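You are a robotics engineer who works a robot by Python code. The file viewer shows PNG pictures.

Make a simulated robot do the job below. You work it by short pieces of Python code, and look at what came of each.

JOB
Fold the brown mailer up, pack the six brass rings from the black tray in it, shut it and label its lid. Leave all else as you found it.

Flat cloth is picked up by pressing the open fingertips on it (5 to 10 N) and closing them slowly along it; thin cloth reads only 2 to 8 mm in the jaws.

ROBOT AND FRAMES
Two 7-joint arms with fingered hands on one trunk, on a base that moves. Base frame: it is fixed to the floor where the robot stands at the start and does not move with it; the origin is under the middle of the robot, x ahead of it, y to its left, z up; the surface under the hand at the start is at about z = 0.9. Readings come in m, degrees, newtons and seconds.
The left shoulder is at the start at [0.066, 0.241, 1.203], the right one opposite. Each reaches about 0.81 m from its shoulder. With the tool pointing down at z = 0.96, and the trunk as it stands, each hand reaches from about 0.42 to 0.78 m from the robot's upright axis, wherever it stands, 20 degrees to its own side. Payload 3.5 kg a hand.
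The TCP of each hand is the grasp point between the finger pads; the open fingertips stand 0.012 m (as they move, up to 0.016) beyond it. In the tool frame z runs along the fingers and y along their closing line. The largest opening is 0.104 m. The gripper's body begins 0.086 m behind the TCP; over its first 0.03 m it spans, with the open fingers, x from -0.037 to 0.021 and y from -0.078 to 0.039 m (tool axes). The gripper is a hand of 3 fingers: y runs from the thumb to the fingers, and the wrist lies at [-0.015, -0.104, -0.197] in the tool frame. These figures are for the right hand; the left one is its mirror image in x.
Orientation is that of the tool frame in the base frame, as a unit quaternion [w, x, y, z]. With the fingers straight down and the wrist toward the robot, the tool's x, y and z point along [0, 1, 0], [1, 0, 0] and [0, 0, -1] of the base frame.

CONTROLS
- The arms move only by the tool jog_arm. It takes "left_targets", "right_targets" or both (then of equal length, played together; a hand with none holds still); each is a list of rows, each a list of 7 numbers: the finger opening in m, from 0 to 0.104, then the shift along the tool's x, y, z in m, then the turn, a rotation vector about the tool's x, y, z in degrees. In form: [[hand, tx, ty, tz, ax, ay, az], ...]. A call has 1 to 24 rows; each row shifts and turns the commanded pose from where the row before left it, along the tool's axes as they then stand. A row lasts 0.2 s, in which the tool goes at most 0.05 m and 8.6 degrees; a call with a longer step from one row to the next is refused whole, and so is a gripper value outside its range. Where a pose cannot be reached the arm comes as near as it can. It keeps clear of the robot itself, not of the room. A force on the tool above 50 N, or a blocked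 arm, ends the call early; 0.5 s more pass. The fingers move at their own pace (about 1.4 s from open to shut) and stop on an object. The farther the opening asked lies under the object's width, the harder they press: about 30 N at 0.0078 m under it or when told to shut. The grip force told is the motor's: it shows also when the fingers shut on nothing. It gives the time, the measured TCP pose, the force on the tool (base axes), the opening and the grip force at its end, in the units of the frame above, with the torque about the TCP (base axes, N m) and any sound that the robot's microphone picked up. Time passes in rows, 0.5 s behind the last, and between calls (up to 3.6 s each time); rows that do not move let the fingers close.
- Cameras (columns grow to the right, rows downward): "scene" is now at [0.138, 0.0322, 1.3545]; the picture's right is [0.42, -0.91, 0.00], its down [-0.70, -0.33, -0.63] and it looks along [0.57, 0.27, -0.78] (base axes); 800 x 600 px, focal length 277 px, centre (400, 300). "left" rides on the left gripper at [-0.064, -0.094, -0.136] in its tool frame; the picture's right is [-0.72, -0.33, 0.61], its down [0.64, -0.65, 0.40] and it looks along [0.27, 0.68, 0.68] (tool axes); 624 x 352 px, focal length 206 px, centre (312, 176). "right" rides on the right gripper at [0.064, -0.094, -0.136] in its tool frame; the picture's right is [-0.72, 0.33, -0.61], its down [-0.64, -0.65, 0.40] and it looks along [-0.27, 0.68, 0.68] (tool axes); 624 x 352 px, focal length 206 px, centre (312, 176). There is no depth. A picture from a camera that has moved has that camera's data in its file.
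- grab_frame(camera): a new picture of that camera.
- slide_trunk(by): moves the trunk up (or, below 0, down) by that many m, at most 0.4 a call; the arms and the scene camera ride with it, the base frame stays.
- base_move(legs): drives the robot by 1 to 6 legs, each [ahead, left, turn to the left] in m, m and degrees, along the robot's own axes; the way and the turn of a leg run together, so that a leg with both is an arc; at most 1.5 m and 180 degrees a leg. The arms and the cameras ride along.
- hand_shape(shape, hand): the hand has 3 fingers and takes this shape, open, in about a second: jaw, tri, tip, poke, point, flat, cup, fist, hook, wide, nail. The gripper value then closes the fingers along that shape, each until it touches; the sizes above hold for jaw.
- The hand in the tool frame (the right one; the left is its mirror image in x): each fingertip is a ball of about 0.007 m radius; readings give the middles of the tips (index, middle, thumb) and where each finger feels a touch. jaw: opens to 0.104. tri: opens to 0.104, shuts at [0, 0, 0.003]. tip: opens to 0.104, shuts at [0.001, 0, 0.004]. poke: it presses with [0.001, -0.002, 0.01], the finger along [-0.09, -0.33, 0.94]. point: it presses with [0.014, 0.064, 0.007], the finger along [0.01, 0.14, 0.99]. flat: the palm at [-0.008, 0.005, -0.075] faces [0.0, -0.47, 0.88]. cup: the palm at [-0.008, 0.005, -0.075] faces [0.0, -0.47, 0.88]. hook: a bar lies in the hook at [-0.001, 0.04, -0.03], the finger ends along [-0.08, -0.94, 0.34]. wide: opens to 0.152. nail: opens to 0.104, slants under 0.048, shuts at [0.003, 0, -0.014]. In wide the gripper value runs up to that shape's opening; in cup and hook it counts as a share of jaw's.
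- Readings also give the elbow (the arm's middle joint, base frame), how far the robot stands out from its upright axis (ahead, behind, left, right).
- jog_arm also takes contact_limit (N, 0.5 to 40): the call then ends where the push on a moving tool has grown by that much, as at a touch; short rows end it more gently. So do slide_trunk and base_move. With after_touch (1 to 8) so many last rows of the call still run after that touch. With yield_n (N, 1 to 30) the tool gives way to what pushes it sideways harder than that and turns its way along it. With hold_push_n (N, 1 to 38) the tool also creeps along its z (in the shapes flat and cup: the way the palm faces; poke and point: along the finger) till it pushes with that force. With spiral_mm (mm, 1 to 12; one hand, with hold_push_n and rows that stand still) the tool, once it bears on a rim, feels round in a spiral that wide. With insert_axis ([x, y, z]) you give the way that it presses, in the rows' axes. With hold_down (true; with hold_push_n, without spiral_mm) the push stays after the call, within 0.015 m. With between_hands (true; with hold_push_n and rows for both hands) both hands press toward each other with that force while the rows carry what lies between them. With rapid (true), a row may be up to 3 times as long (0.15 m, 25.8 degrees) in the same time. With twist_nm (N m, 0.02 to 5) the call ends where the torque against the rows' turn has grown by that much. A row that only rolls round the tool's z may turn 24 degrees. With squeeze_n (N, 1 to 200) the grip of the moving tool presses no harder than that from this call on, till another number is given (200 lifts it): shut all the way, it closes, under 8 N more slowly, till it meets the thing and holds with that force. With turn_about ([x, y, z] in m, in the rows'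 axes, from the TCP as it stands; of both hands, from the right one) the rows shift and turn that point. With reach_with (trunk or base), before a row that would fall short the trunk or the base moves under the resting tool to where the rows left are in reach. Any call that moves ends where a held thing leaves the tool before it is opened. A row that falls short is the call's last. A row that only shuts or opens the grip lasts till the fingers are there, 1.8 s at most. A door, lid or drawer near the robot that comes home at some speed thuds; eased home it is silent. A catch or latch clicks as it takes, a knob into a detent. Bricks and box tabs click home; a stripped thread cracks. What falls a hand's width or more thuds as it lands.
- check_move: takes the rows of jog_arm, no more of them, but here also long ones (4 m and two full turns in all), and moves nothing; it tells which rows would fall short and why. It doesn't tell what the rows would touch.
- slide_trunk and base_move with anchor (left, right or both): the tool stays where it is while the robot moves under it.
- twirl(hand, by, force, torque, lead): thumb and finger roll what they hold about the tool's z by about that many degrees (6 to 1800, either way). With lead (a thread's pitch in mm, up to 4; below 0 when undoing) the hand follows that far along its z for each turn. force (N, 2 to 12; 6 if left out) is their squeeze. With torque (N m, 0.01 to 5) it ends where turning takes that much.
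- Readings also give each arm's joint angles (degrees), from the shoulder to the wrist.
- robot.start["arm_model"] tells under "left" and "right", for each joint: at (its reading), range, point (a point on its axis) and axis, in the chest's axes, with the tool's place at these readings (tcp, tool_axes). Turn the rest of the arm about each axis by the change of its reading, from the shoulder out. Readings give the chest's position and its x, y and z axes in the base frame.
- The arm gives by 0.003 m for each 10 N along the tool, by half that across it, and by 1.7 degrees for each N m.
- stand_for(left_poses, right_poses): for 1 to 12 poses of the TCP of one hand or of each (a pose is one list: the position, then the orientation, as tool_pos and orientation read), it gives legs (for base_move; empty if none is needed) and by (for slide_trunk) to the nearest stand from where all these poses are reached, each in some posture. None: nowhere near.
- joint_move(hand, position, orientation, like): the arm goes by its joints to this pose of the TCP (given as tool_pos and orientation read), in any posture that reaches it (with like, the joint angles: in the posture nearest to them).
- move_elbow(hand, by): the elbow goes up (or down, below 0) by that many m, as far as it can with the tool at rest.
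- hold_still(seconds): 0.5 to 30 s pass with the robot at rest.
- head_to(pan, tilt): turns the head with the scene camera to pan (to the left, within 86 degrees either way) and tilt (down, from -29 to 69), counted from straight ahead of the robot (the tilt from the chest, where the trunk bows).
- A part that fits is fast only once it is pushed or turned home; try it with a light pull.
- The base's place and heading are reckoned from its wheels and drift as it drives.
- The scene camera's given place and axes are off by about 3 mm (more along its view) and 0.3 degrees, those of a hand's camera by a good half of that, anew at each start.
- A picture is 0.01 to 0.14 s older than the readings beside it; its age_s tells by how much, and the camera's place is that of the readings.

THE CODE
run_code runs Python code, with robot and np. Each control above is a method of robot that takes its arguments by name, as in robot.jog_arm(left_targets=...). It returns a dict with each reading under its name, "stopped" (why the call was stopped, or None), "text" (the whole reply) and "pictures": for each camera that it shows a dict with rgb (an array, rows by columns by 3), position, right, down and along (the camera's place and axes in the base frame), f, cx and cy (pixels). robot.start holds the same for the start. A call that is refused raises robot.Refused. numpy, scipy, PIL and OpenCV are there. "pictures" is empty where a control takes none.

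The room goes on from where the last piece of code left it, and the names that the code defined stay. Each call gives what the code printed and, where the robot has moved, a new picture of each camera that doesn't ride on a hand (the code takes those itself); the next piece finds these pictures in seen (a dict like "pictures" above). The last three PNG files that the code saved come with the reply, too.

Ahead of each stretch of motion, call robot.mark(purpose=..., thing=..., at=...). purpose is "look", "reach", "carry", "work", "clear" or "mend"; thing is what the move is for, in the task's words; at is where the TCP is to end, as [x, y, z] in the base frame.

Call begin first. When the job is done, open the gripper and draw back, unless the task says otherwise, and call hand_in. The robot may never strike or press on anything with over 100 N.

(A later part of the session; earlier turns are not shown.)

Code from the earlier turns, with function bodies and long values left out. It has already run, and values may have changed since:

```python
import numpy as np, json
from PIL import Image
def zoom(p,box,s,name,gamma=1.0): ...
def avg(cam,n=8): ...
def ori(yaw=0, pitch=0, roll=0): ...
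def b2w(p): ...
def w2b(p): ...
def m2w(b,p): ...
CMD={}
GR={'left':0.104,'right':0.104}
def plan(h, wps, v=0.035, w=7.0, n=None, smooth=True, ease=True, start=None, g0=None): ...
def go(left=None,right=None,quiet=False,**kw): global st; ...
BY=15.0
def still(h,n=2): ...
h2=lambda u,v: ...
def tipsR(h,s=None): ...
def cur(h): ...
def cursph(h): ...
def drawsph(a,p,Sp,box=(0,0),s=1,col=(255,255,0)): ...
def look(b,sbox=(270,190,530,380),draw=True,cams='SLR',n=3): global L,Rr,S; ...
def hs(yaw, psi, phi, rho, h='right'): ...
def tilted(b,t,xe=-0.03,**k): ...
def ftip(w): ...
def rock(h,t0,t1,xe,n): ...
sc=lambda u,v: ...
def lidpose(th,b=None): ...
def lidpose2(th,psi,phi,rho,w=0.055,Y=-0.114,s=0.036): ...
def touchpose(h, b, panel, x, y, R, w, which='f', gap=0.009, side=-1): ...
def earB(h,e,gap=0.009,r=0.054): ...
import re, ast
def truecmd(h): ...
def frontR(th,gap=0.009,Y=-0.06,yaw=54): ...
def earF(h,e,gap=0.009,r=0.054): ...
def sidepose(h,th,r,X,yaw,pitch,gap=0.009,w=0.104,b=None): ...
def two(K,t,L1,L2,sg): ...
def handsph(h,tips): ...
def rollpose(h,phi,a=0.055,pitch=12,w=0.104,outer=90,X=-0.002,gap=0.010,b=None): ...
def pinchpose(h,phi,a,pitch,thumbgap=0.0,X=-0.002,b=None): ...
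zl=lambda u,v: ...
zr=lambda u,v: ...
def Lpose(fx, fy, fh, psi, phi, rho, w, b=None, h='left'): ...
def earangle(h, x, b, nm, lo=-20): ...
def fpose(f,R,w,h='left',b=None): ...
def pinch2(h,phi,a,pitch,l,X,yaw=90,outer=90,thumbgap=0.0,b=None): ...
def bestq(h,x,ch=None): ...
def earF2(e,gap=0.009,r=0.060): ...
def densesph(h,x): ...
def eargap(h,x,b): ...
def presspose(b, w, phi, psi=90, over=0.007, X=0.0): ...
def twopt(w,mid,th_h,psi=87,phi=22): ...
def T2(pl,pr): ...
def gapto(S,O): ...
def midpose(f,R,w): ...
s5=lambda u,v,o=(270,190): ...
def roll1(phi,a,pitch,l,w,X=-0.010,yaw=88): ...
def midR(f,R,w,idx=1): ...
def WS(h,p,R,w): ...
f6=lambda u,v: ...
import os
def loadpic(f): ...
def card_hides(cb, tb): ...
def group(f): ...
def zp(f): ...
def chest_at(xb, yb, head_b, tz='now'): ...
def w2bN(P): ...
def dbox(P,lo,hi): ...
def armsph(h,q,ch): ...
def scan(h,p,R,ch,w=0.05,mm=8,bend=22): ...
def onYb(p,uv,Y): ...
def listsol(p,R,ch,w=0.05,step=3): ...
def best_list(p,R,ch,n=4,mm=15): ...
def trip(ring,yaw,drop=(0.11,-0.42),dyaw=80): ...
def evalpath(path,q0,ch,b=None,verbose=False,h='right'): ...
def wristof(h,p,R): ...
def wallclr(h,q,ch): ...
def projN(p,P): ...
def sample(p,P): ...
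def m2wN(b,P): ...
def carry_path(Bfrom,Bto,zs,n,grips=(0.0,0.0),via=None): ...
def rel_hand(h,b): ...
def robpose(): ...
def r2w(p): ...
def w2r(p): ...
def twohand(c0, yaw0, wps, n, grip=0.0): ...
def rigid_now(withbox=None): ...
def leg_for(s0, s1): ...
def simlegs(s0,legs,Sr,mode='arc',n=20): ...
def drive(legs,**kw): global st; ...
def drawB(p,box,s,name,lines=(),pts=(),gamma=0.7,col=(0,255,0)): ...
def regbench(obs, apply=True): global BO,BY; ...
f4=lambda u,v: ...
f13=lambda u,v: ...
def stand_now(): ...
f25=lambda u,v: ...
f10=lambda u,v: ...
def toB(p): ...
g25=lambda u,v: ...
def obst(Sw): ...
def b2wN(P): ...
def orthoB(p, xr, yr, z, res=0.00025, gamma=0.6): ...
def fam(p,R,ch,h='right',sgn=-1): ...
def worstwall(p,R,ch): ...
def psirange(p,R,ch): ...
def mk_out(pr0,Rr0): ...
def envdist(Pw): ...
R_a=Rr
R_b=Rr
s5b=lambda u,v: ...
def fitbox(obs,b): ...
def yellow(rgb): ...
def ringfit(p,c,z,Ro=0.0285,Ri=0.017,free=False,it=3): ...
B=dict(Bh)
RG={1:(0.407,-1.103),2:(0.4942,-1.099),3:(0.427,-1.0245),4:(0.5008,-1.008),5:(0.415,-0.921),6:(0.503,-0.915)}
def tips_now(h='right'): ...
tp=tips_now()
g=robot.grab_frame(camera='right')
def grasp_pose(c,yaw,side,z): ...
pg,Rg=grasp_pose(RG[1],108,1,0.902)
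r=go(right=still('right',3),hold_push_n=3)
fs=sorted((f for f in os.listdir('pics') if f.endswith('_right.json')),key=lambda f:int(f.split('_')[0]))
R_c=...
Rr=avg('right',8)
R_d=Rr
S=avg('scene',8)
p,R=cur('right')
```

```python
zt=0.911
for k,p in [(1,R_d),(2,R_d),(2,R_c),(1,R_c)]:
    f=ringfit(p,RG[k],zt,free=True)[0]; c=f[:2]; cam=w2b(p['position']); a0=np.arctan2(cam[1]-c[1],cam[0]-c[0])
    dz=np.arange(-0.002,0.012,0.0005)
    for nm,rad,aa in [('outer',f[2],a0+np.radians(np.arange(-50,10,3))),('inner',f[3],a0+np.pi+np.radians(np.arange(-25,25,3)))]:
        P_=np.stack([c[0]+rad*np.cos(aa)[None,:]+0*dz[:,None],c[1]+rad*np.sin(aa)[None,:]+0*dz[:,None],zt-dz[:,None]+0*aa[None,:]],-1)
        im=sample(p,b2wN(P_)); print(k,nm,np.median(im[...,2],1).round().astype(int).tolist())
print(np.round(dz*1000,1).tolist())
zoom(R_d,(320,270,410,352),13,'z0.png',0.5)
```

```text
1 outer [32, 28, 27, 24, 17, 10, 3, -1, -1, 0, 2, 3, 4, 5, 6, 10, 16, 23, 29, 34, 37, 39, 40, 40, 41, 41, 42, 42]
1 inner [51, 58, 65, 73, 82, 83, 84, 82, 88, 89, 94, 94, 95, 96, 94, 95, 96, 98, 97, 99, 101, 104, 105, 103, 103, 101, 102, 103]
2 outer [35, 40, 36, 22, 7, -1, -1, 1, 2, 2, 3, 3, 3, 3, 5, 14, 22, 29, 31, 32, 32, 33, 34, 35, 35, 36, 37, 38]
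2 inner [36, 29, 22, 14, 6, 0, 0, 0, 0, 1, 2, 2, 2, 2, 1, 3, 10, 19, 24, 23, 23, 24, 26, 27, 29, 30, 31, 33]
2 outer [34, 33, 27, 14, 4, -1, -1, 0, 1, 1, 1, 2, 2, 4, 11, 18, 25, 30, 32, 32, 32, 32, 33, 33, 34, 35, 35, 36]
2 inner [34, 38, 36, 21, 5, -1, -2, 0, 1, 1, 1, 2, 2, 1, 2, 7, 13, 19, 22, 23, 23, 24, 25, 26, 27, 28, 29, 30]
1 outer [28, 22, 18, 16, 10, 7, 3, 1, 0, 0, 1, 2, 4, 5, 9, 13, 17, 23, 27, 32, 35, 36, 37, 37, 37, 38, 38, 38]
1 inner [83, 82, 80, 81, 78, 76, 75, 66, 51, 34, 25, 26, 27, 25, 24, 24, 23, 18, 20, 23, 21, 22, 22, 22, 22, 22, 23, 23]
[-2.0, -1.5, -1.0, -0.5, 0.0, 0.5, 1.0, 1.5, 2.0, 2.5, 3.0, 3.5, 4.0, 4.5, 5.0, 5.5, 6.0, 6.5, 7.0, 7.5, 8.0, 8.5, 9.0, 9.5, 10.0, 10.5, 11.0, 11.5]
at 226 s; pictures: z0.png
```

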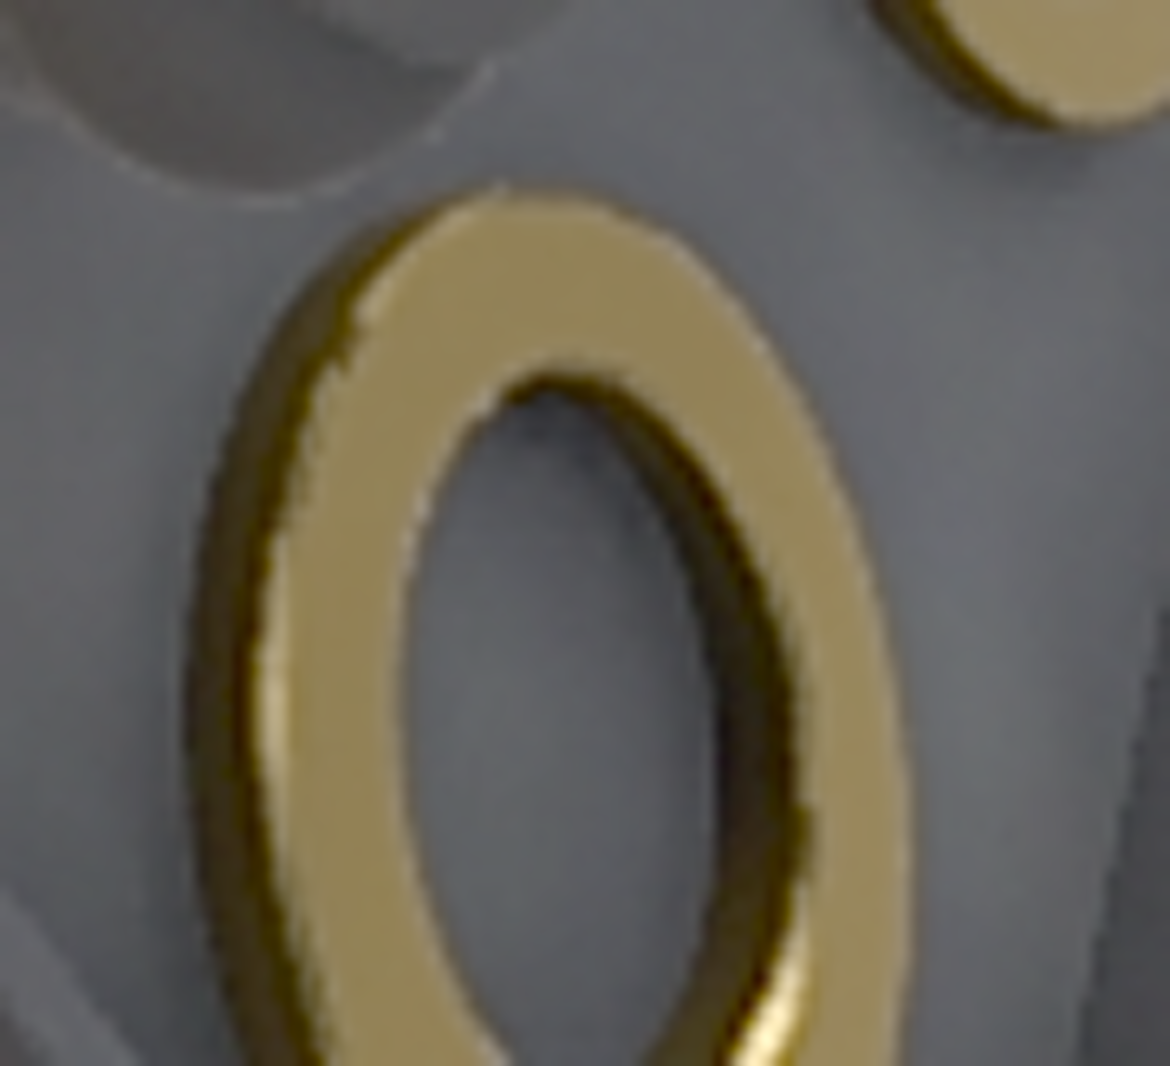

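```python
truecmd('right')
pg,Rg=grasp_pose(RG[1],108,1,0.935)
robot.mark(purpose='mend',thing='brass ring 1',at=list(map(float,pg)))
r=go(right=[(pg-[0,0,0.018],Rg,0.022),(pg,Rg,0.022)],quiet=True)
r=robot.hand_shape(shape='tip',hand='right'); st=r; GR['right']=r['right_gripper_width']; print(r['right_fingertips'], r['right_gripper_width'], r['right_tool_pos'])
truecmd('right')
r=go(right=[(pg,Rg,0.024)]); print(r['right_fingertips'])
Rr=avg('right',4)
zoom(Rr,(240,130,400,300),7,'z0.png',0.7); print(ringfit(Rr,RG[1],0.911,free=True))
```

```text
[[0.0005, 0.0555, 0.003], [-0.0095, -0.0043, -0.0468], [0.0019, -0.058, 0.0023]] 0.0934 [0.9167, -0.5077, 0.9359]
t 228.8 stopped None
  right [0.9156, -0.5083, 0.9345] [0.0, -0.331, 0.944, 0.0] F [-0.5, 0.4, 0.5] w 0.0584 gf 0.1 q [6.4, 33.5, 17.2, 99.2, 34.7, -73.0, -2.6] elb [1.141, -0.8085, 1.0588]
   right joints allow a turn about the tool's z of : [170.0, -110.0]
   stops so far : 1, the hardest at 50 N
   err mm right [-1.  -1.6 -0.5] 0.1
[[0.0008, 0.0314, 0.0035], [-0.0095, -0.0043, -0.0468], [-0.0003, -0.0386, 0.0032]]
(array([ 0.4046, -1.1062,  0.0272,  0.0177]), 65, 0.27)
at 229 s; pictures: scene, z0.png
```

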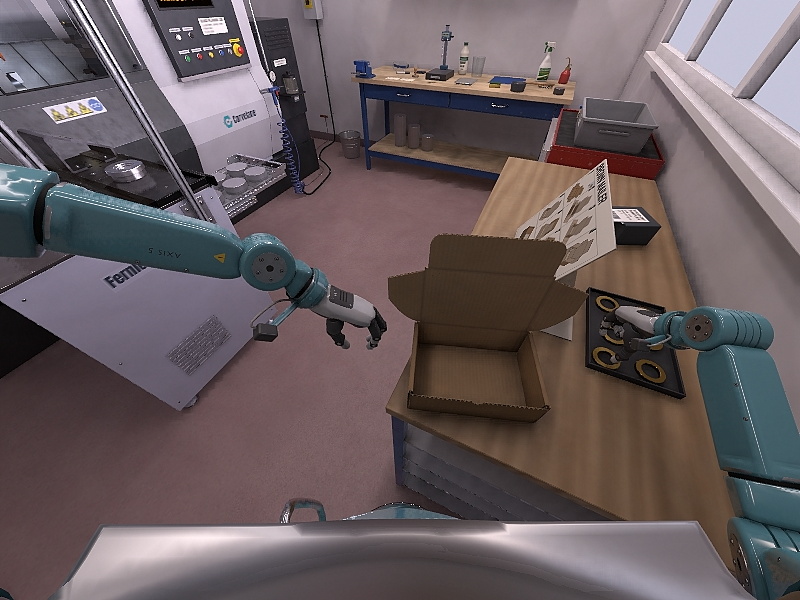

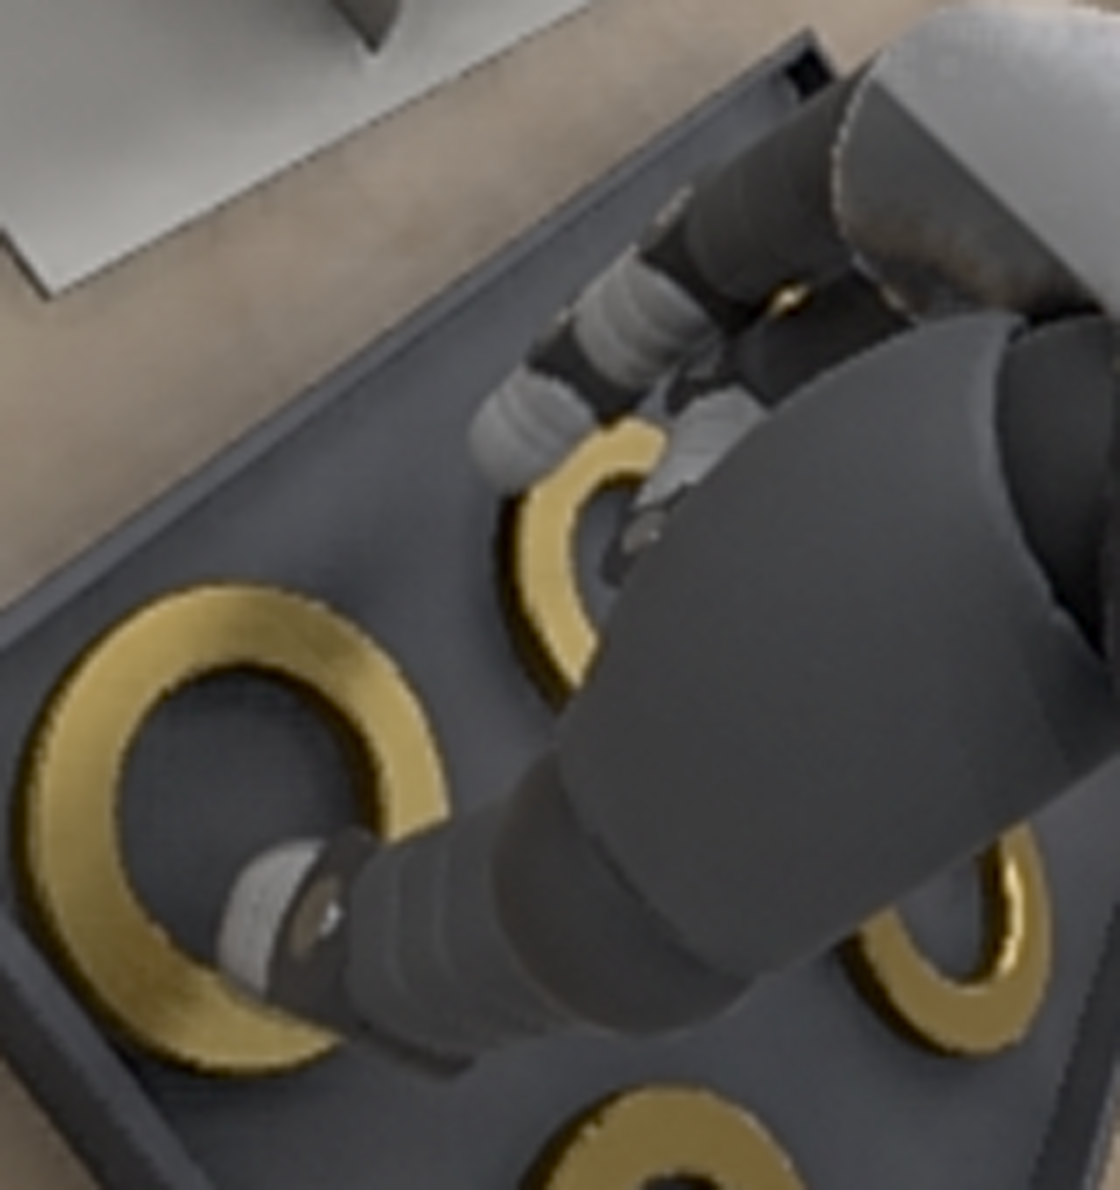

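```python
def fixcam(p,h):
    pm,Rm=cur(h); pc,Rc=CMD[h]; D=Rc@Rm.T; q=dict(p)
    q['position']=pc+D@(p['position']-pm)
    for k in ('right','down','along'): q[k]=D@p[k]
    return q
print(ringfit(fixcam(Rr,'right'),RG[1],0.911,free=True), np.round((tips_now()-CMD['right'][0])@CMD['right'][1],4))
def grasp_pose(c,yaw,side,z):
    d=np.array([np.cos(np.radians(yaw)),np.sin(np.radians(yaw))])
    xy=np.array(c[:2])+side*0.0227*d; R=ori(BY+yaw,0,0)
    return b2w([xy[0],xy[1],z])-R@np.array([0.0007,0,0]),R
RG[1]=(0.4063,-1.1049)
pg,Rg=grasp_pose(RG[1],108,1,0.915)
robot.mark(purpose='reach',thing='brass ring 1',at=list(map(float,pg)))
r=go(right=[(pg+[0,0,z],Rg,0.022) for z in (0.016,0.011,0.006,0.001,-0.004)],contact_limit=2.5)
print(r['right_fingertips'],r.get('right_touch'),CMD['right'][0])
Rr=avg('right',4)
zoom(Rr,(240,150,380,290),7,'z0.png',0.7)
```

```text
(array([ 0.4062, -1.1048,  0.0273,  0.0178]), 65, 0.26) [[ 0.0012  0.0172  0.003 ]
 [-0.0084 -0.0045 -0.048 ]
 [ 0.0001 -0.0233  0.003 ]]
t 231.2 stopped stopped in row 5 (right hand): the force on the tool changed by as much as was asked; the commanded pose now lies on the row's line, as far along as the tool got
  right [0.9152, -0.5108, 0.9171] [0.0, -0.331, 0.944, 0.0] F [0.2, -0.1, 0.8] w 0.0235 gf 0.0 q [5.3, 32.5, 16.7, 97.9, 34.0, -70.5, -3.3] elb [1.1397, -0.8145, 1.0555]
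   right_touch : [None, None, [0.0031, -0.0219, 0.0123]]
   right joints allow a turn about the tool's z of : [170.0, -110.0]
   stops so far : 1, the hardest at 50 N
   stopped in row 5 (right hand) : the force on the tool changed by as much as was asked; the commanded pose now lies on the row's line, as far along as the tool got
   err mm right [0. 0. 0.] 0.0
[[-0.0001, 0.0185, 0.0045], [-0.0095, -0.0043, -0.0468], [0.0006, -0.0189, 0.0028]] [None, None, [0.0031, -0.0219, 0.0123]] [ 0.9152 -0.5108  0.9171]
at 231 s; pictures: scene, z0.png
```

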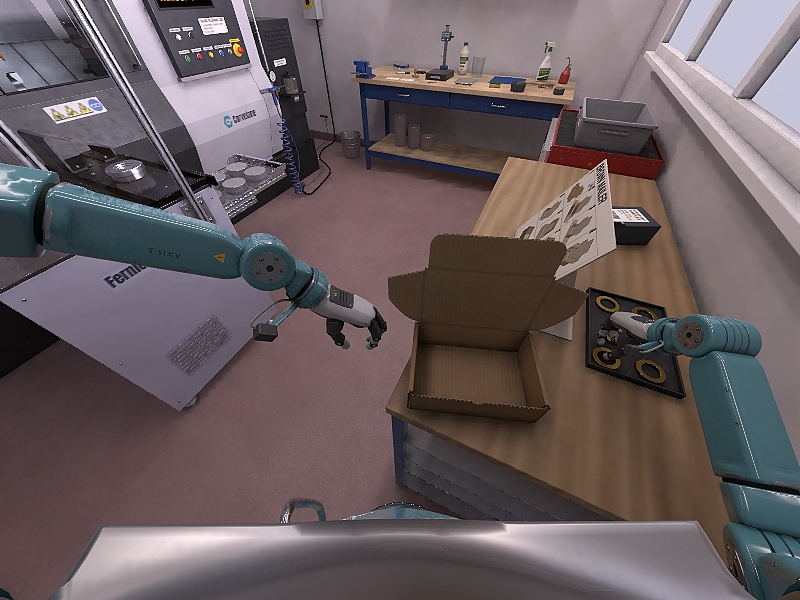

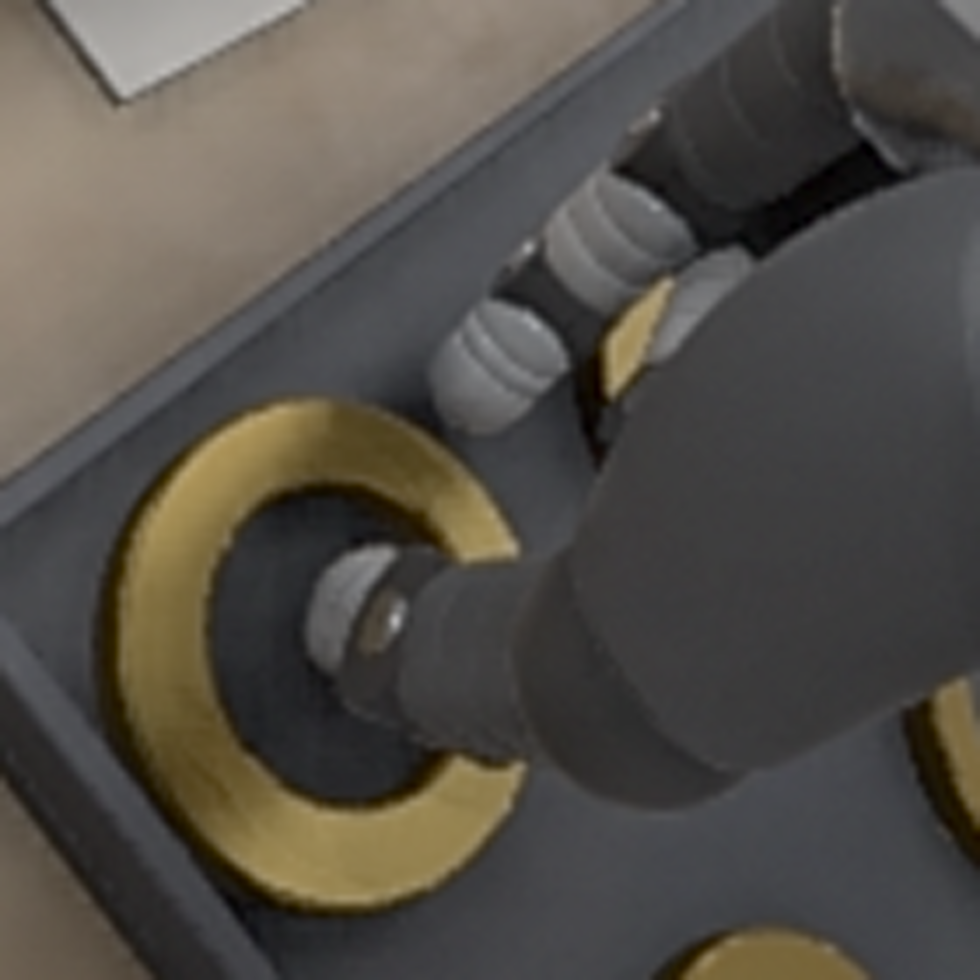

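```python
truecmd('right'); p0,R0=CMD['right']; print(p0)
robot.mark(purpose='carry',thing='brass ring 1',at=list(map(float,m2w(B,[0.0,0.06,0.02]))))
r=go(right=[(p0,R0,0.0)],squeeze_n=6,hold_push_n=2); print(r['right_fingertips'],r.get('right_touch'))
truecmd('right'); p0,R0=CMD['right']; print(p0)
r=go(right=[(p0+[0,0,z],R0,0.0) for z in (0.006,0.014,0.024)]); print(r['right_fingertips'],r.get('right_touch'))
Rr=avg('right',4)
zoom(Rr,(240,150,380,290),7,'z0.png',0.7)
for z in [0.911,0.925,0.93,0.935]: print(z,ringfit(fixcam(Rr,'right'),RG[1],z,free=True))
```

```text
[ 0.91567854 -0.51131653  0.91816667]
t 232.9 stopped None
  right [0.9153, -0.5108, 0.9173] [0.0, -0.331, 0.944, 0.0] F [0.0, -0.8, 0.9] w 0.0061 gf 6.0 q [5.3, 32.5, 16.7, 98.0, 34.0, -70.5, -3.2] elb [1.1397, -0.8145, 1.0555]
   right_touch : [[0.0004, 0.0064, 0.005], None, [0.0001, -0.0036, 0.0046]]
   right joints allow a turn about the tool's z of : [170.0, -110.0]
   stops so far : 1, the hardest at 50 N
   err mm right [0. 0. 0.] 0.0
[[0.001, 0.0099, 0.0042], [-0.0089, -0.0039, -0.0515], [-0.0002, -0.0089, 0.0029]] [[0.0004, 0.0064, 0.005], None, [0.0001, -0.0036, 0.0046]]
[ 0.91595421 -0.51126447  0.9182    ]
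t 234.1 stopped stopped in row 3 (right hand): the held thing left the tool; the commanded pose is now the measured one
  right [0.9165, -0.5124, 0.9284] [0.0, -0.331, 0.944, -0.001] F [0.3, 0.5, 0.1] w 0.0 gf 5.0 q [5.3, 33.1, 17.1, 99.6, 34.4, -72.1, -2.5] elb [1.1391, -0.8109, 1.06]
   right joints allow a turn about the tool's z of : [170.0, -110.0]
   stops so far : 1, the hardest at 50 N
   stopped in row 3 (right hand) : the held thing left the tool; the commanded pose is now the measured one
   err mm right [0. 0. 0.] 0.0
[[0.0008, 0.0073, 0.0052], [-0.0086, -0.0041, -0.047], [-0.0001, -0.006, 0.0027]] None
0.911 (array([ 0.4076, -1.1036,  0.0278,  0.0182]), 73, 0.22)
0.925 (array([ 0.404 , -1.1119,  0.0254,  0.0165]), 27, 0.15)
0.93 None
0.935 None
at 234 s; pictures: scene, z0.png
```

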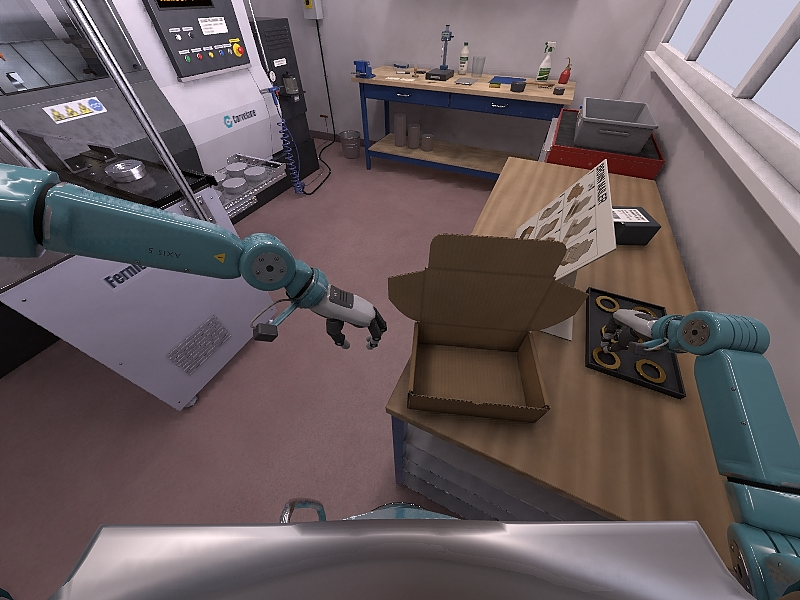

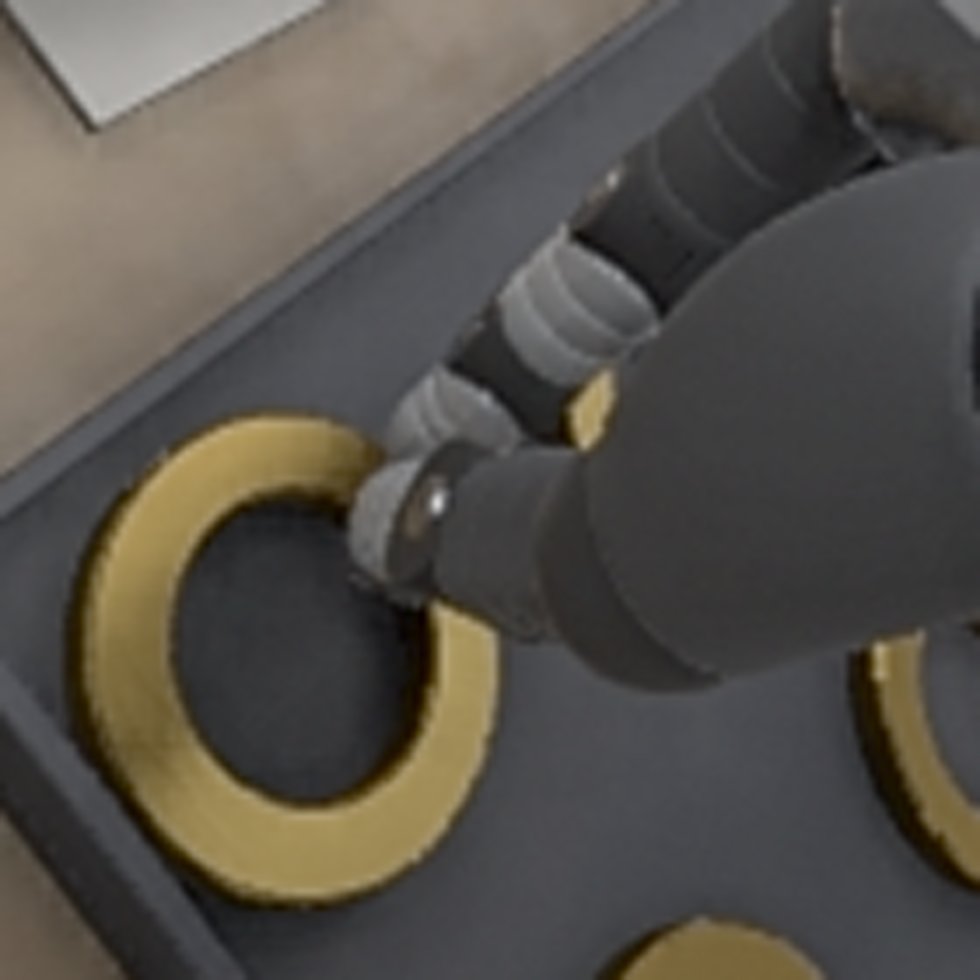

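```python
R_e=fixcam(Rr,'right')
def gridim(im,xr,yr,res,step=0.01):
    im=im.copy()
    for X in np.arange(np.ceil(xr[0]/step)*step,xr[1],step):
        for Y in np.arange(np.ceil(yr[0]/step)*step,yr[1],step):
            u,v=int((X-xr[0])/res),int((yr[1]-Y)/res)
            if 0<u<im.shape[1]-1 and 0<v<im.shape[0]-1: im[v-1:v+1,u-1:u+1]=(255,0,0) if abs(X*20-round(X*20))<1e-6 or abs(Y*20-round(Y*20))<1e-6 else (0,255,0)
    return im
xr,yr=(0.36,0.56),(-1.15,-0.87)
for nm,z in [('z0.png',0.916),('z1.png',0.905)]:
    Image.fromarray(np.hstack([gridim(orthoB(p,xr,yr,z,res=0.0003,gamma=0.5),xr,yr,0.0003) for p in (R_a,R_c)])).save(nm)
```

```text
at 234 s; pictures: z0.png, z1.png
```

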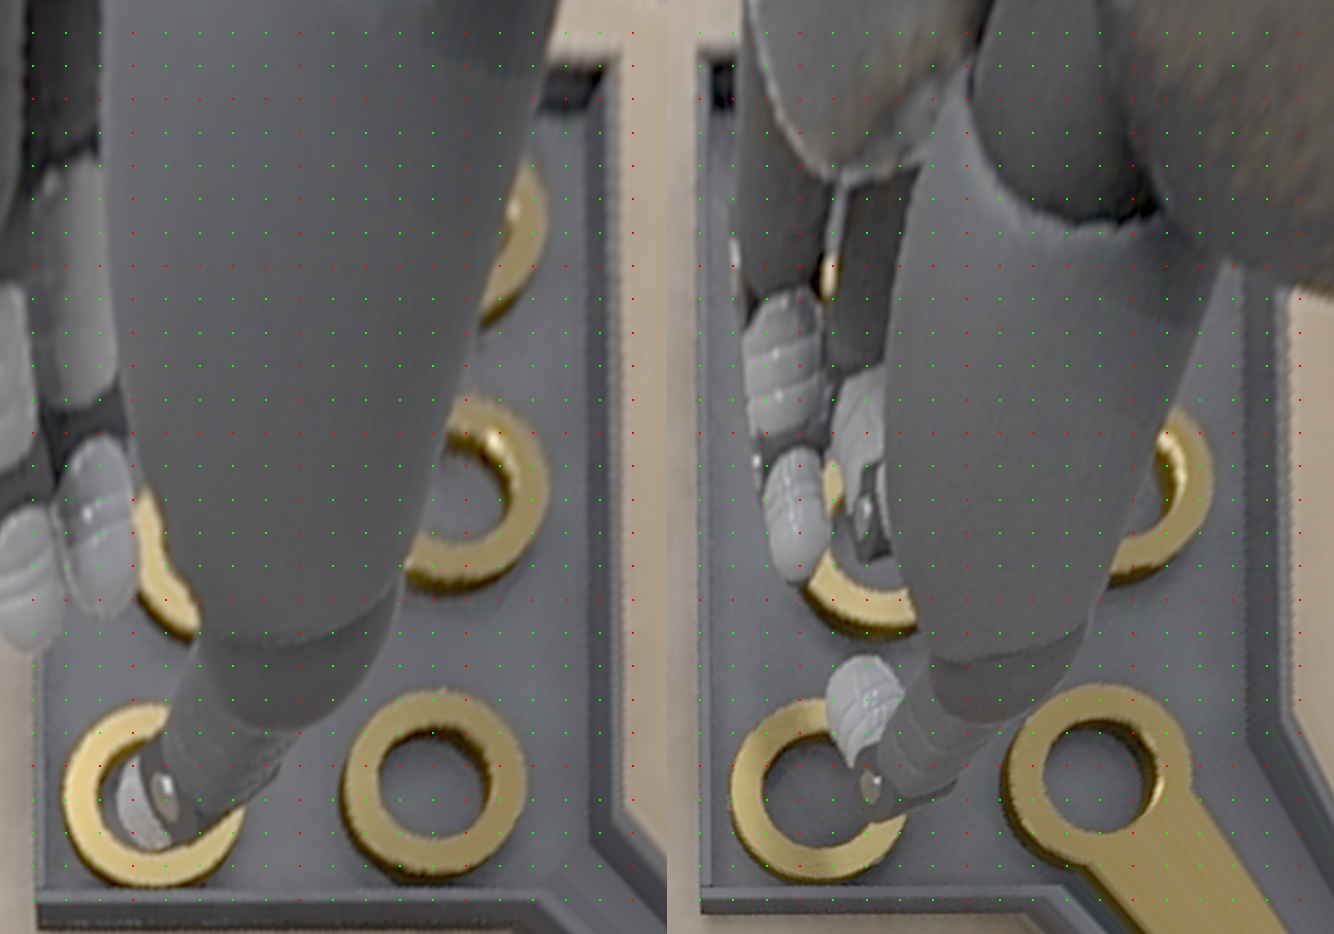

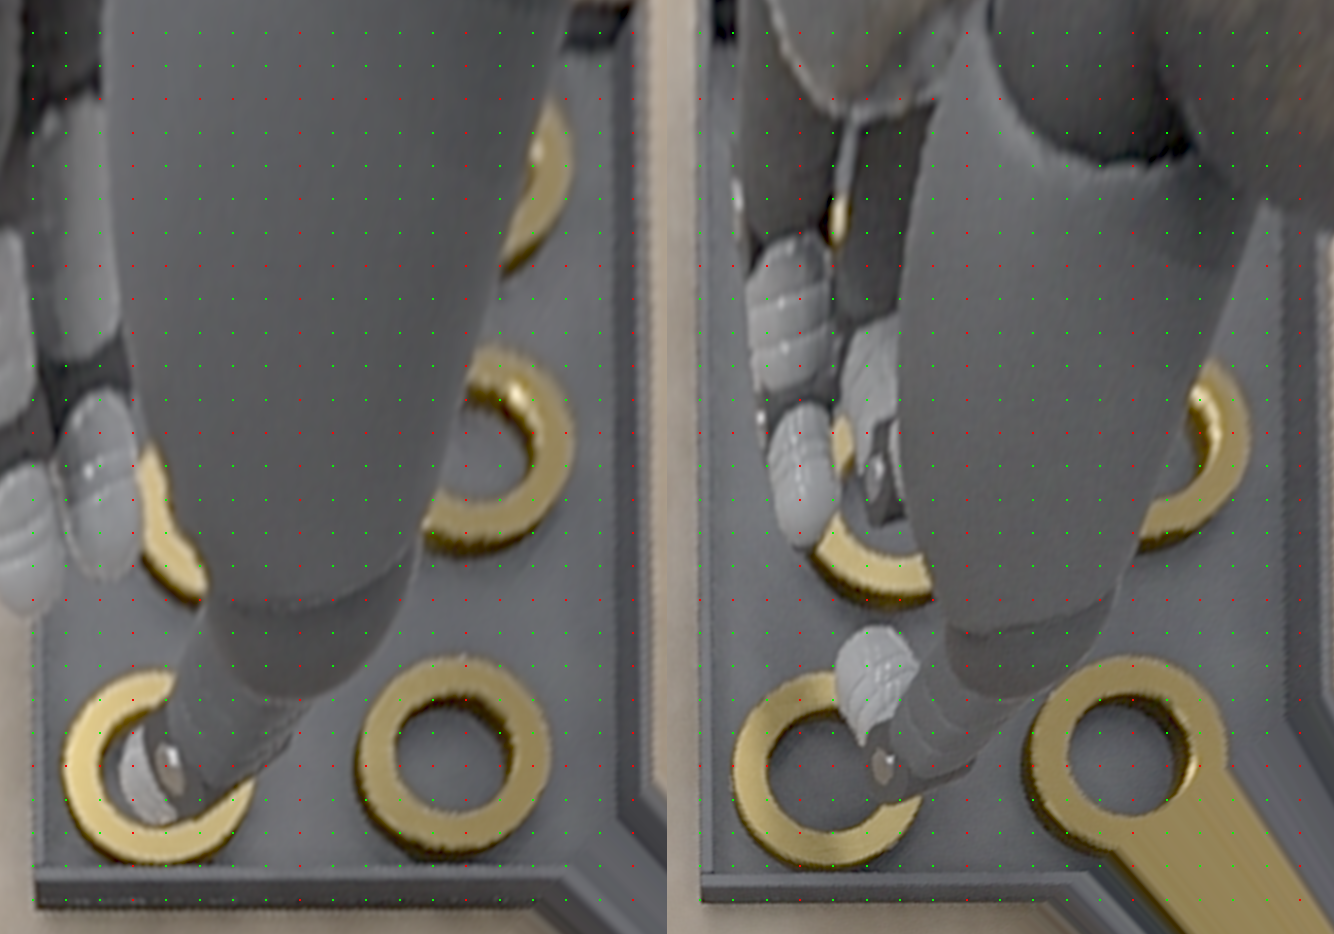

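```python
def dirb(a): return np.array([np.cos(np.radians(a)),np.sin(np.radians(a))])
def od_pose(c,yaw,z):
    R=ori(BY+yaw,0,0); return b2w([c[0],c[1],z])-R@np.array([0.0005,0,0]),R
truecmd('right')
c1=np.array([0.407,-1.1043]); c1n=np.array([0.410,-1.087])
pa,Ra=grasp_pose(c1,110,1,0.928); pb=pa.copy(); pb[2]=0.9185
th_end=c1n+0.0125*dirb(82); pe,Re=od_pose(th_end+0.0148*dirb(118),118,0.9185)
ph,Rh=od_pose(c1n,118,0.930)
path=[(pa,Ra,0.016),(pa*0.5+pb*0.5,Ra,0.016),(pb,Ra,0.016)]+plan('right',[(pe,Re,0.016)],n=3,start=(pb,Ra),g0=0.016)+[(pe+[0,0,0.006]-0.002*Re[:,1],Re,0.016),(pe+[0,0,0.0115]-0.002*Re[:,1],Re,0.016)]
path+=plan('right',[(ph,Rh,0.057)],n=3,start=(path[-1][0],Re),g0=0.03)+[(ph,Rh,0.057)]
robot.mark(purpose='mend',thing='brass ring 1',at=list(map(float,ph)))
r=go(right=path); print(r['right_fingertips'])
Rr=fixcam(avg('right',4),'right')
zoom(Rr,(240,130,400,300),7,'z0.png',0.7); print(ringfit(Rr,c1n,0.911,free=True),ringfit(Rr,RG[3],0.911,free=True))
```

```text
t 237.0 stopped None
  right [0.9255, -0.5115, 0.9301] [0.001, -0.411, 0.912, -0.001] F [0.3, -0.1, 0.2] w 0.0555 gf 0.0 q [4.5, 37.3, 17.7, 96.2, 45.0, -70.7, -13.6] elb [1.1546, -0.8013, 1.0687]
   right joints allow a turn about the tool's z of : [180.0, -100.0]
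   stops so far : 1, the hardest at 50 N
   err mm right [-1.3 -1.1  0.1] 0.2
[[0.0004, 0.0346, 0.0047], [-0.0086, -0.0041, -0.047], [0.0007, -0.0365, 0.0033]]
(array([ 0.4122, -1.0863,  0.0279,  0.0181]), 65, 0.45) (array([ 0.429 , -1.0238,  0.0286,  0.0189]), 27, 0.33)
at 237 s; pictures: scene, z0.png
```

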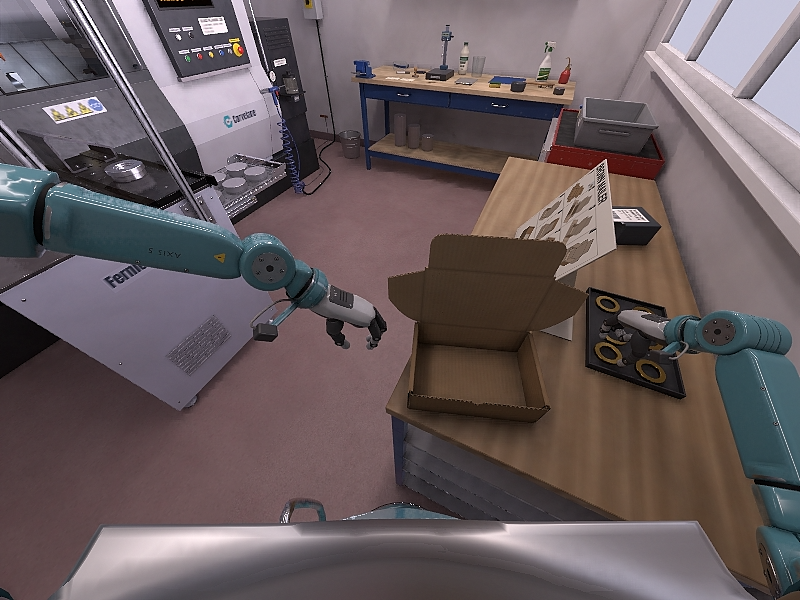

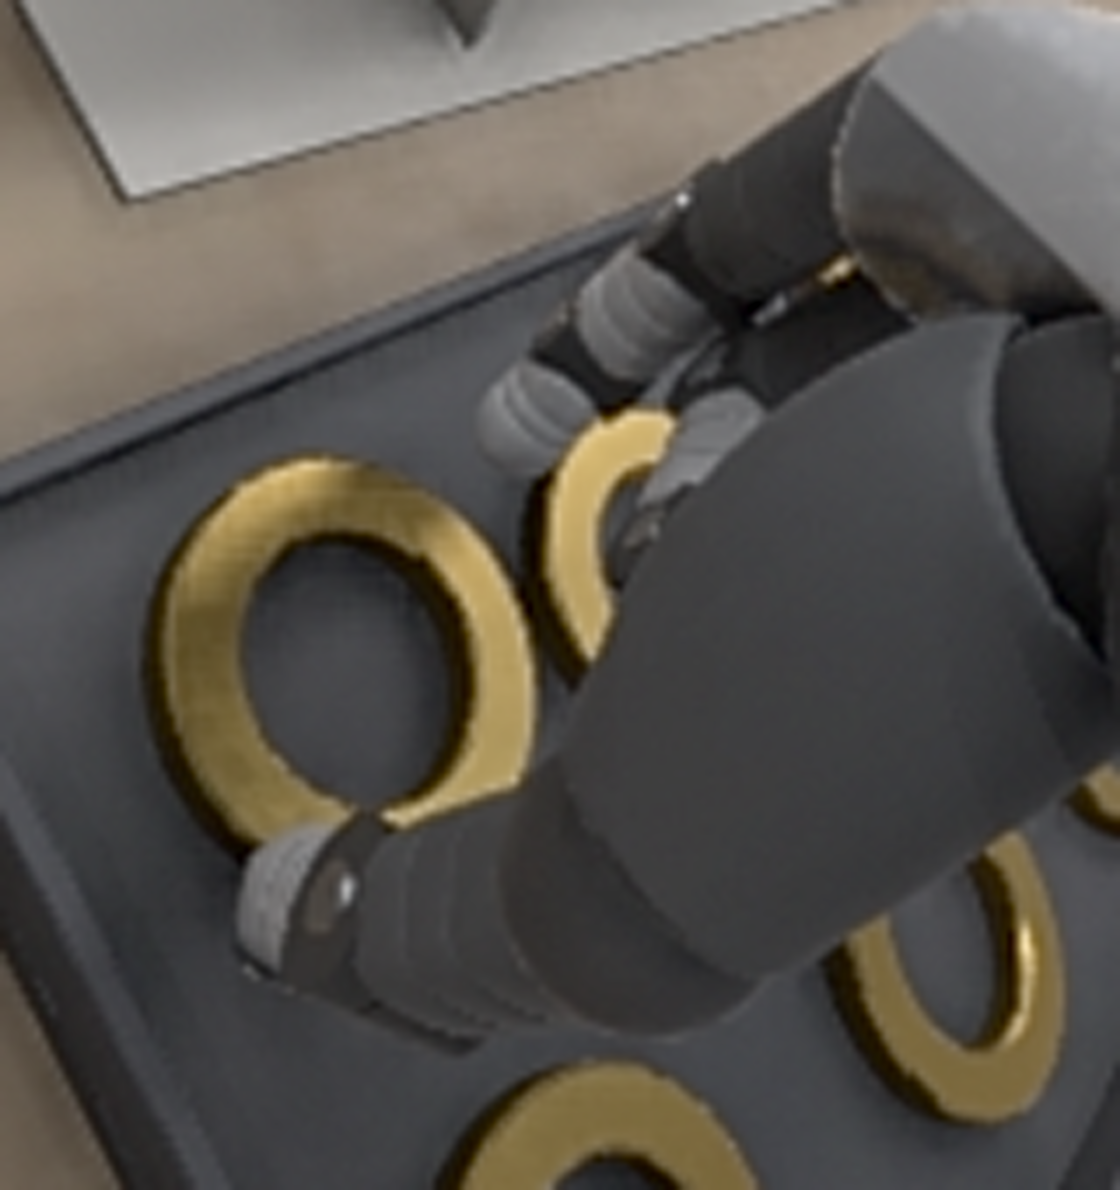

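```python
def od_pose(c,yaw,z):
    R=ori(BY+yaw,0,0); return b2w([c[0],c[1],z])-R@np.array([0.0005,-0.001,0]),R
def pick(c,yaw,sq=12,zg=0.9155,lift=True,w=0.061):
    p,R=od_pose(c,yaw,zg); z0=CMD['right'][0][2]
    rows=[(p+[0,0,(z0-zg)*t],R,w) for t in (0.75,0.3,0.0)]
    r=go(right=rows+[(p,R,0.0)],squeeze_n=sq); print(r['right_fingertips'],r.get('right_touch'))
    return r
def ringpose(p,h='right'):
    pass
robot.mark(purpose='carry',thing='brass ring 1',at=list(map(float,m2w(B,[0.04,0.06,0.02]))))
RG[1]=(0.4118,-1.0866)
r=pick(RG[1],118)
p0,R0=CMD['right']
r=go(right=[(p0+[0,0,z],R0,0.0) for z in (0.006,0.014,0.024)]); print(r['right_fingertips'],r.get('right_touch'))
Rr=avg('right',4)
zoom(Rr,(240,130,400,300),7,'z0.png',0.7)
for z in [0.911,0.925,0.93,0.935]: print(z,ringfit(fixcam(Rr,'right'),RG[1],z,free=True))
```

```text
t 238.6 stopped None
  right [0.925, -0.5086, 0.9187] [0.001, -0.41, 0.912, 0.002] F [0.2, 0.7, 3.4] w 0.0531 gf 3.5 q [4.3, 36.6, 17.3, 94.2, 45.0, -68.4, -15.0] elb [1.1569, -0.8046, 1.0683]
   right_touch : [[0.0023, 0.0327, 0.0097], None, [0.0022, -0.034, 0.0088]]
   right joints allow a turn about the tool's z of : [180.0, -90.0]
   stops so far : 1, the hardest at 50 N
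   err mm right [-2.6  0.2  3.2] 0.3
[[-0.001, 0.0328, 0.0037], [-0.0086, -0.0041, -0.047], [0.0002, -0.0348, 0.0026]] [[0.0023, 0.0327, 0.0097], None, [0.0022, -0.034, 0.0088]]
t 239.8 stopped None
  right [0.928, -0.5098, 0.9388] [0.0, -0.41, 0.912, -0.001] F [0.2, 1.1, -0.9] w 0.0345 gf 12.2 q [4.5, 38.1, 18.2, 97.1, 45.7, -71.7, -13.0] elb [1.1582, -0.8014, 1.0722]
   right_touch : [[0.0032, 0.0259, 0.0123], None, [0.0005, -0.0289, 0.011]]
   right joints allow a turn about the tool's z of : [190.0, -100.0]
   stops so far : 1, the hardest at 50 N
   err mm right [ 0.4 -1.  -0.7] 0.2
[[0.0005, 0.0238, 0.0043], [-0.0081, -0.0027, -0.0551], [0.0001, -0.0256, 0.003]] [[0.0032, 0.0259, 0.0123], None, [0.0005, -0.0289, 0.011]]
0.911 (array([ 0.4102, -1.0773,  0.0305,  0.0197]), 52, 0.57)
0.925 (array([ 0.4092, -1.0877,  0.028 ,  0.018 ]), 51, 0.49)
0.93 (array([ 0.4089, -1.0914,  0.0271,  0.0173]), 47, 0.47)
0.935 (array([ 0.4086, -1.0952,  0.0263,  0.0166]), 33, 0.39)
at 240 s; pictures: scene, z0.png
```

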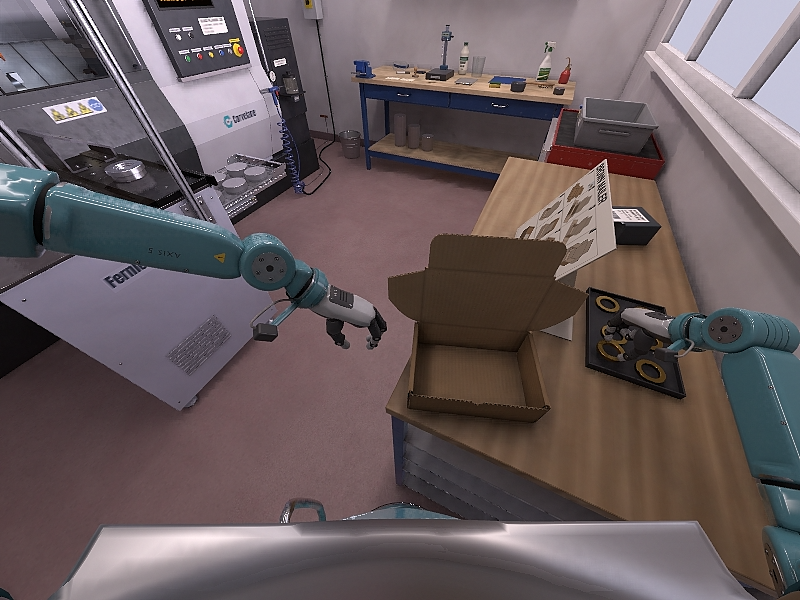

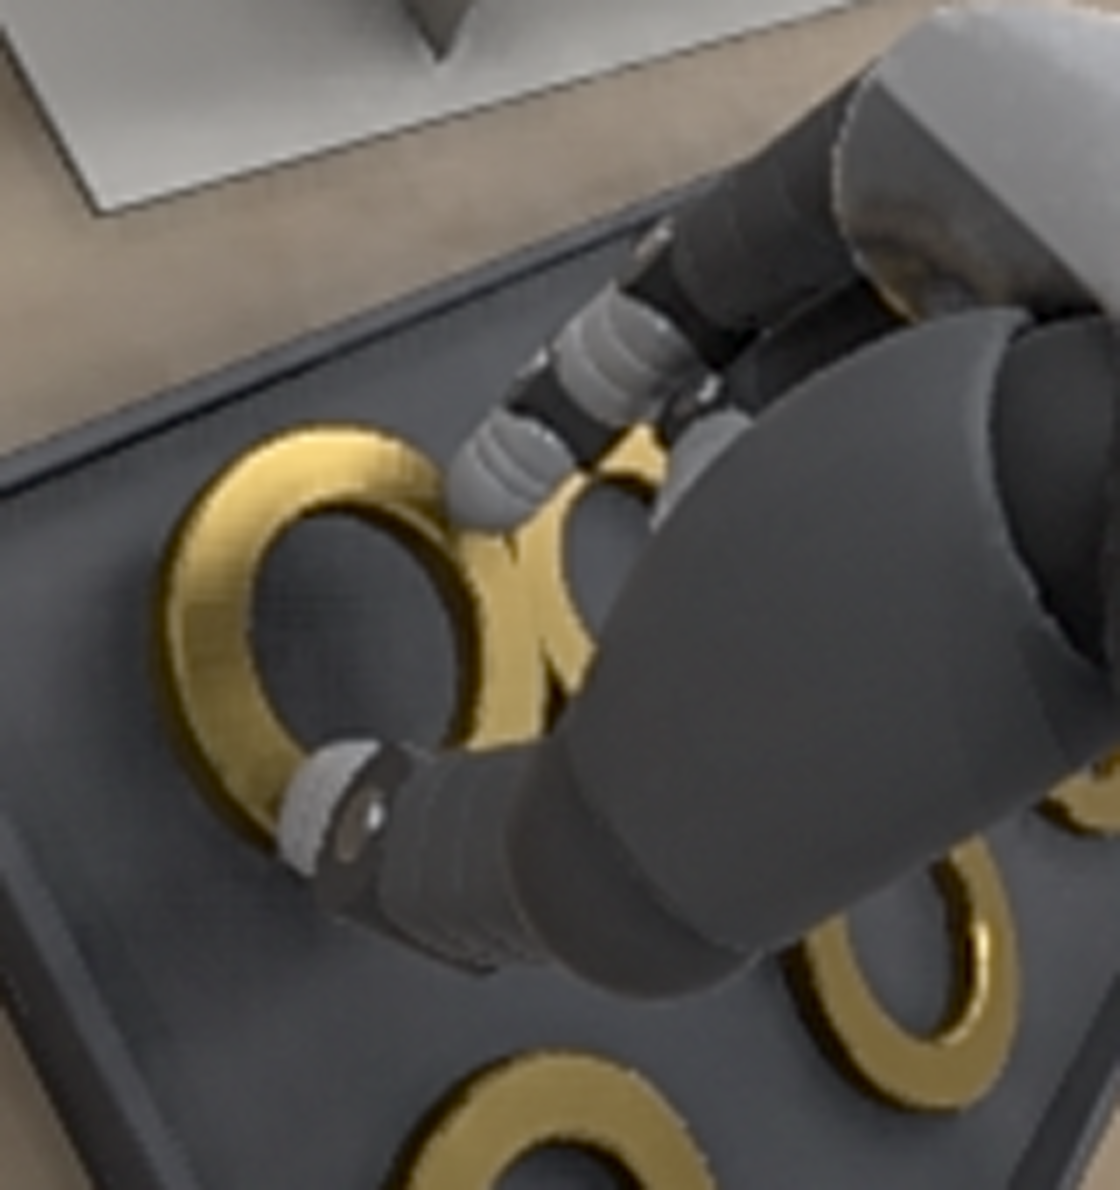

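```python
p0,R0=CMD['right']; print(p0)
c=np.array([0.4095,-1.0875])
pd_=p0.copy(); pd_[2]=0.9245
pgr,_=od_pose(c,118,0.9165)
robot.mark(purpose='mend',thing='brass ring 1',at=list(map(float,pgr)))
r=go(right=[(p0-[0,0,0.008],R0,0.0),(pd_,R0,0.0),(pd_,R0,0.063),(pd_,R0,0.063)]); print(r['right_fingertips'],r.get('right_touch'))
Rr=fixcam(avg('right',4),'right'); f=ringfit(Rr,c,0.911,free=True); print(f)
pgr,_=od_pose(f[0][:2],118,0.9165)
r=go(right=[((pgr+pd_)/2,R0,0.063),(pgr,R0,0.063)]); print(r['right_fingertips'],r.get('right_touch'))
r=go(right=[(pgr,R0,0.0)]*4,squeeze_n=10); print(r['right_fingertips'],r.get('right_touch'))
Rr=avg('right',4); zoom(Rr,(240,130,400,300),7,'z0.png',0.7)
```

```text
[ 0.92764519 -0.50875396  0.9395    ]
t 241.3 stopped None
  right [0.928, -0.5103, 0.9247] [0.0, -0.41, 0.912, -0.001] F [-0.4, -0.1, 0.4] w 0.0638 gf 0.0 q [4.2, 37.2, 17.6, 95.2, 45.3, -69.5, -14.2] elb [1.1596, -0.8016, 1.0692]
   left_mean force : [0.12, -0.04, 0.02]
   right_mean force : [0.22, -0.36, 0.06]
   right joints allow a turn about the tool's z of : [180.0, -100.0]
   stops so far : 1, the hardest at 50 N
   err mm right [ 0.4 -1.5  0.2] 0.2
[[0.0007, 0.0389, 0.0042], [-0.008, -0.0045, -0.047], [0.0004, -0.0402, 0.0025]] None
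(array([ 0.4111, -1.0872,  0.0278,  0.0181]), 74, 0.43)
t 242.1 stopped None
  right [0.9262, -0.5105, 0.9183] [0.0, -0.41, 0.912, 0.001] F [1.0, -1.1, 3.3] w 0.0634 gf 0.0 q [4.0, 36.7, 17.2, 94.6, 45.0, -68.3, -14.7] elb [1.1557, -0.8057, 1.0667]
   right_touch : [[0.0031, 0.0423, 0.012], None, None]
   right joints allow a turn about the tool's z of : [180.0, -100.0]
   stops so far : 1, the hardest at 50 N
   err mm right [-1.  -0.9  1.8] 0.2
[[0.0007, 0.0389, 0.0042], [-0.008, -0.0045, -0.047], [0.0004, -0.0402, 0.0025]] [[0.0031, 0.0423, 0.012], None, None]
t 243.5 stopped None
  right [0.9258, -0.5103, 0.9186] [0.0, -0.41, 0.912, 0.001] F [-0.5, -0.2, 4.7] w 0.0498 gf 10.1 q [4.0, 36.7, 17.2, 94.6, 44.9, -68.3, -14.7] elb [1.1557, -0.8057, 1.0667]
   left_mean force : [-0.16, 0.01, 0.11]
   right_mean force : [-0.28, 0.31, 3.96]
   right_touch : [[0.0009, 0.0293, 0.0065], None, [-0.0008, -0.0286, 0.0049]]
   right joints allow a turn about the tool's z of : [180.0, -100.0]
   stops so far : 1, the hardest at 50 N
   err mm right [-1.4 -0.7  2.1] 0.2
[[-0.0001, 0.0323, 0.0041], [-0.0075, -0.0033, -0.0495], [-0.0001, -0.0329, 0.0029]] [[0.0009, 0.0293, 0.0065], None, [-0.0008, -0.0286, 0.0049]]
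at 243 s; pictures: scene, z0.png
```

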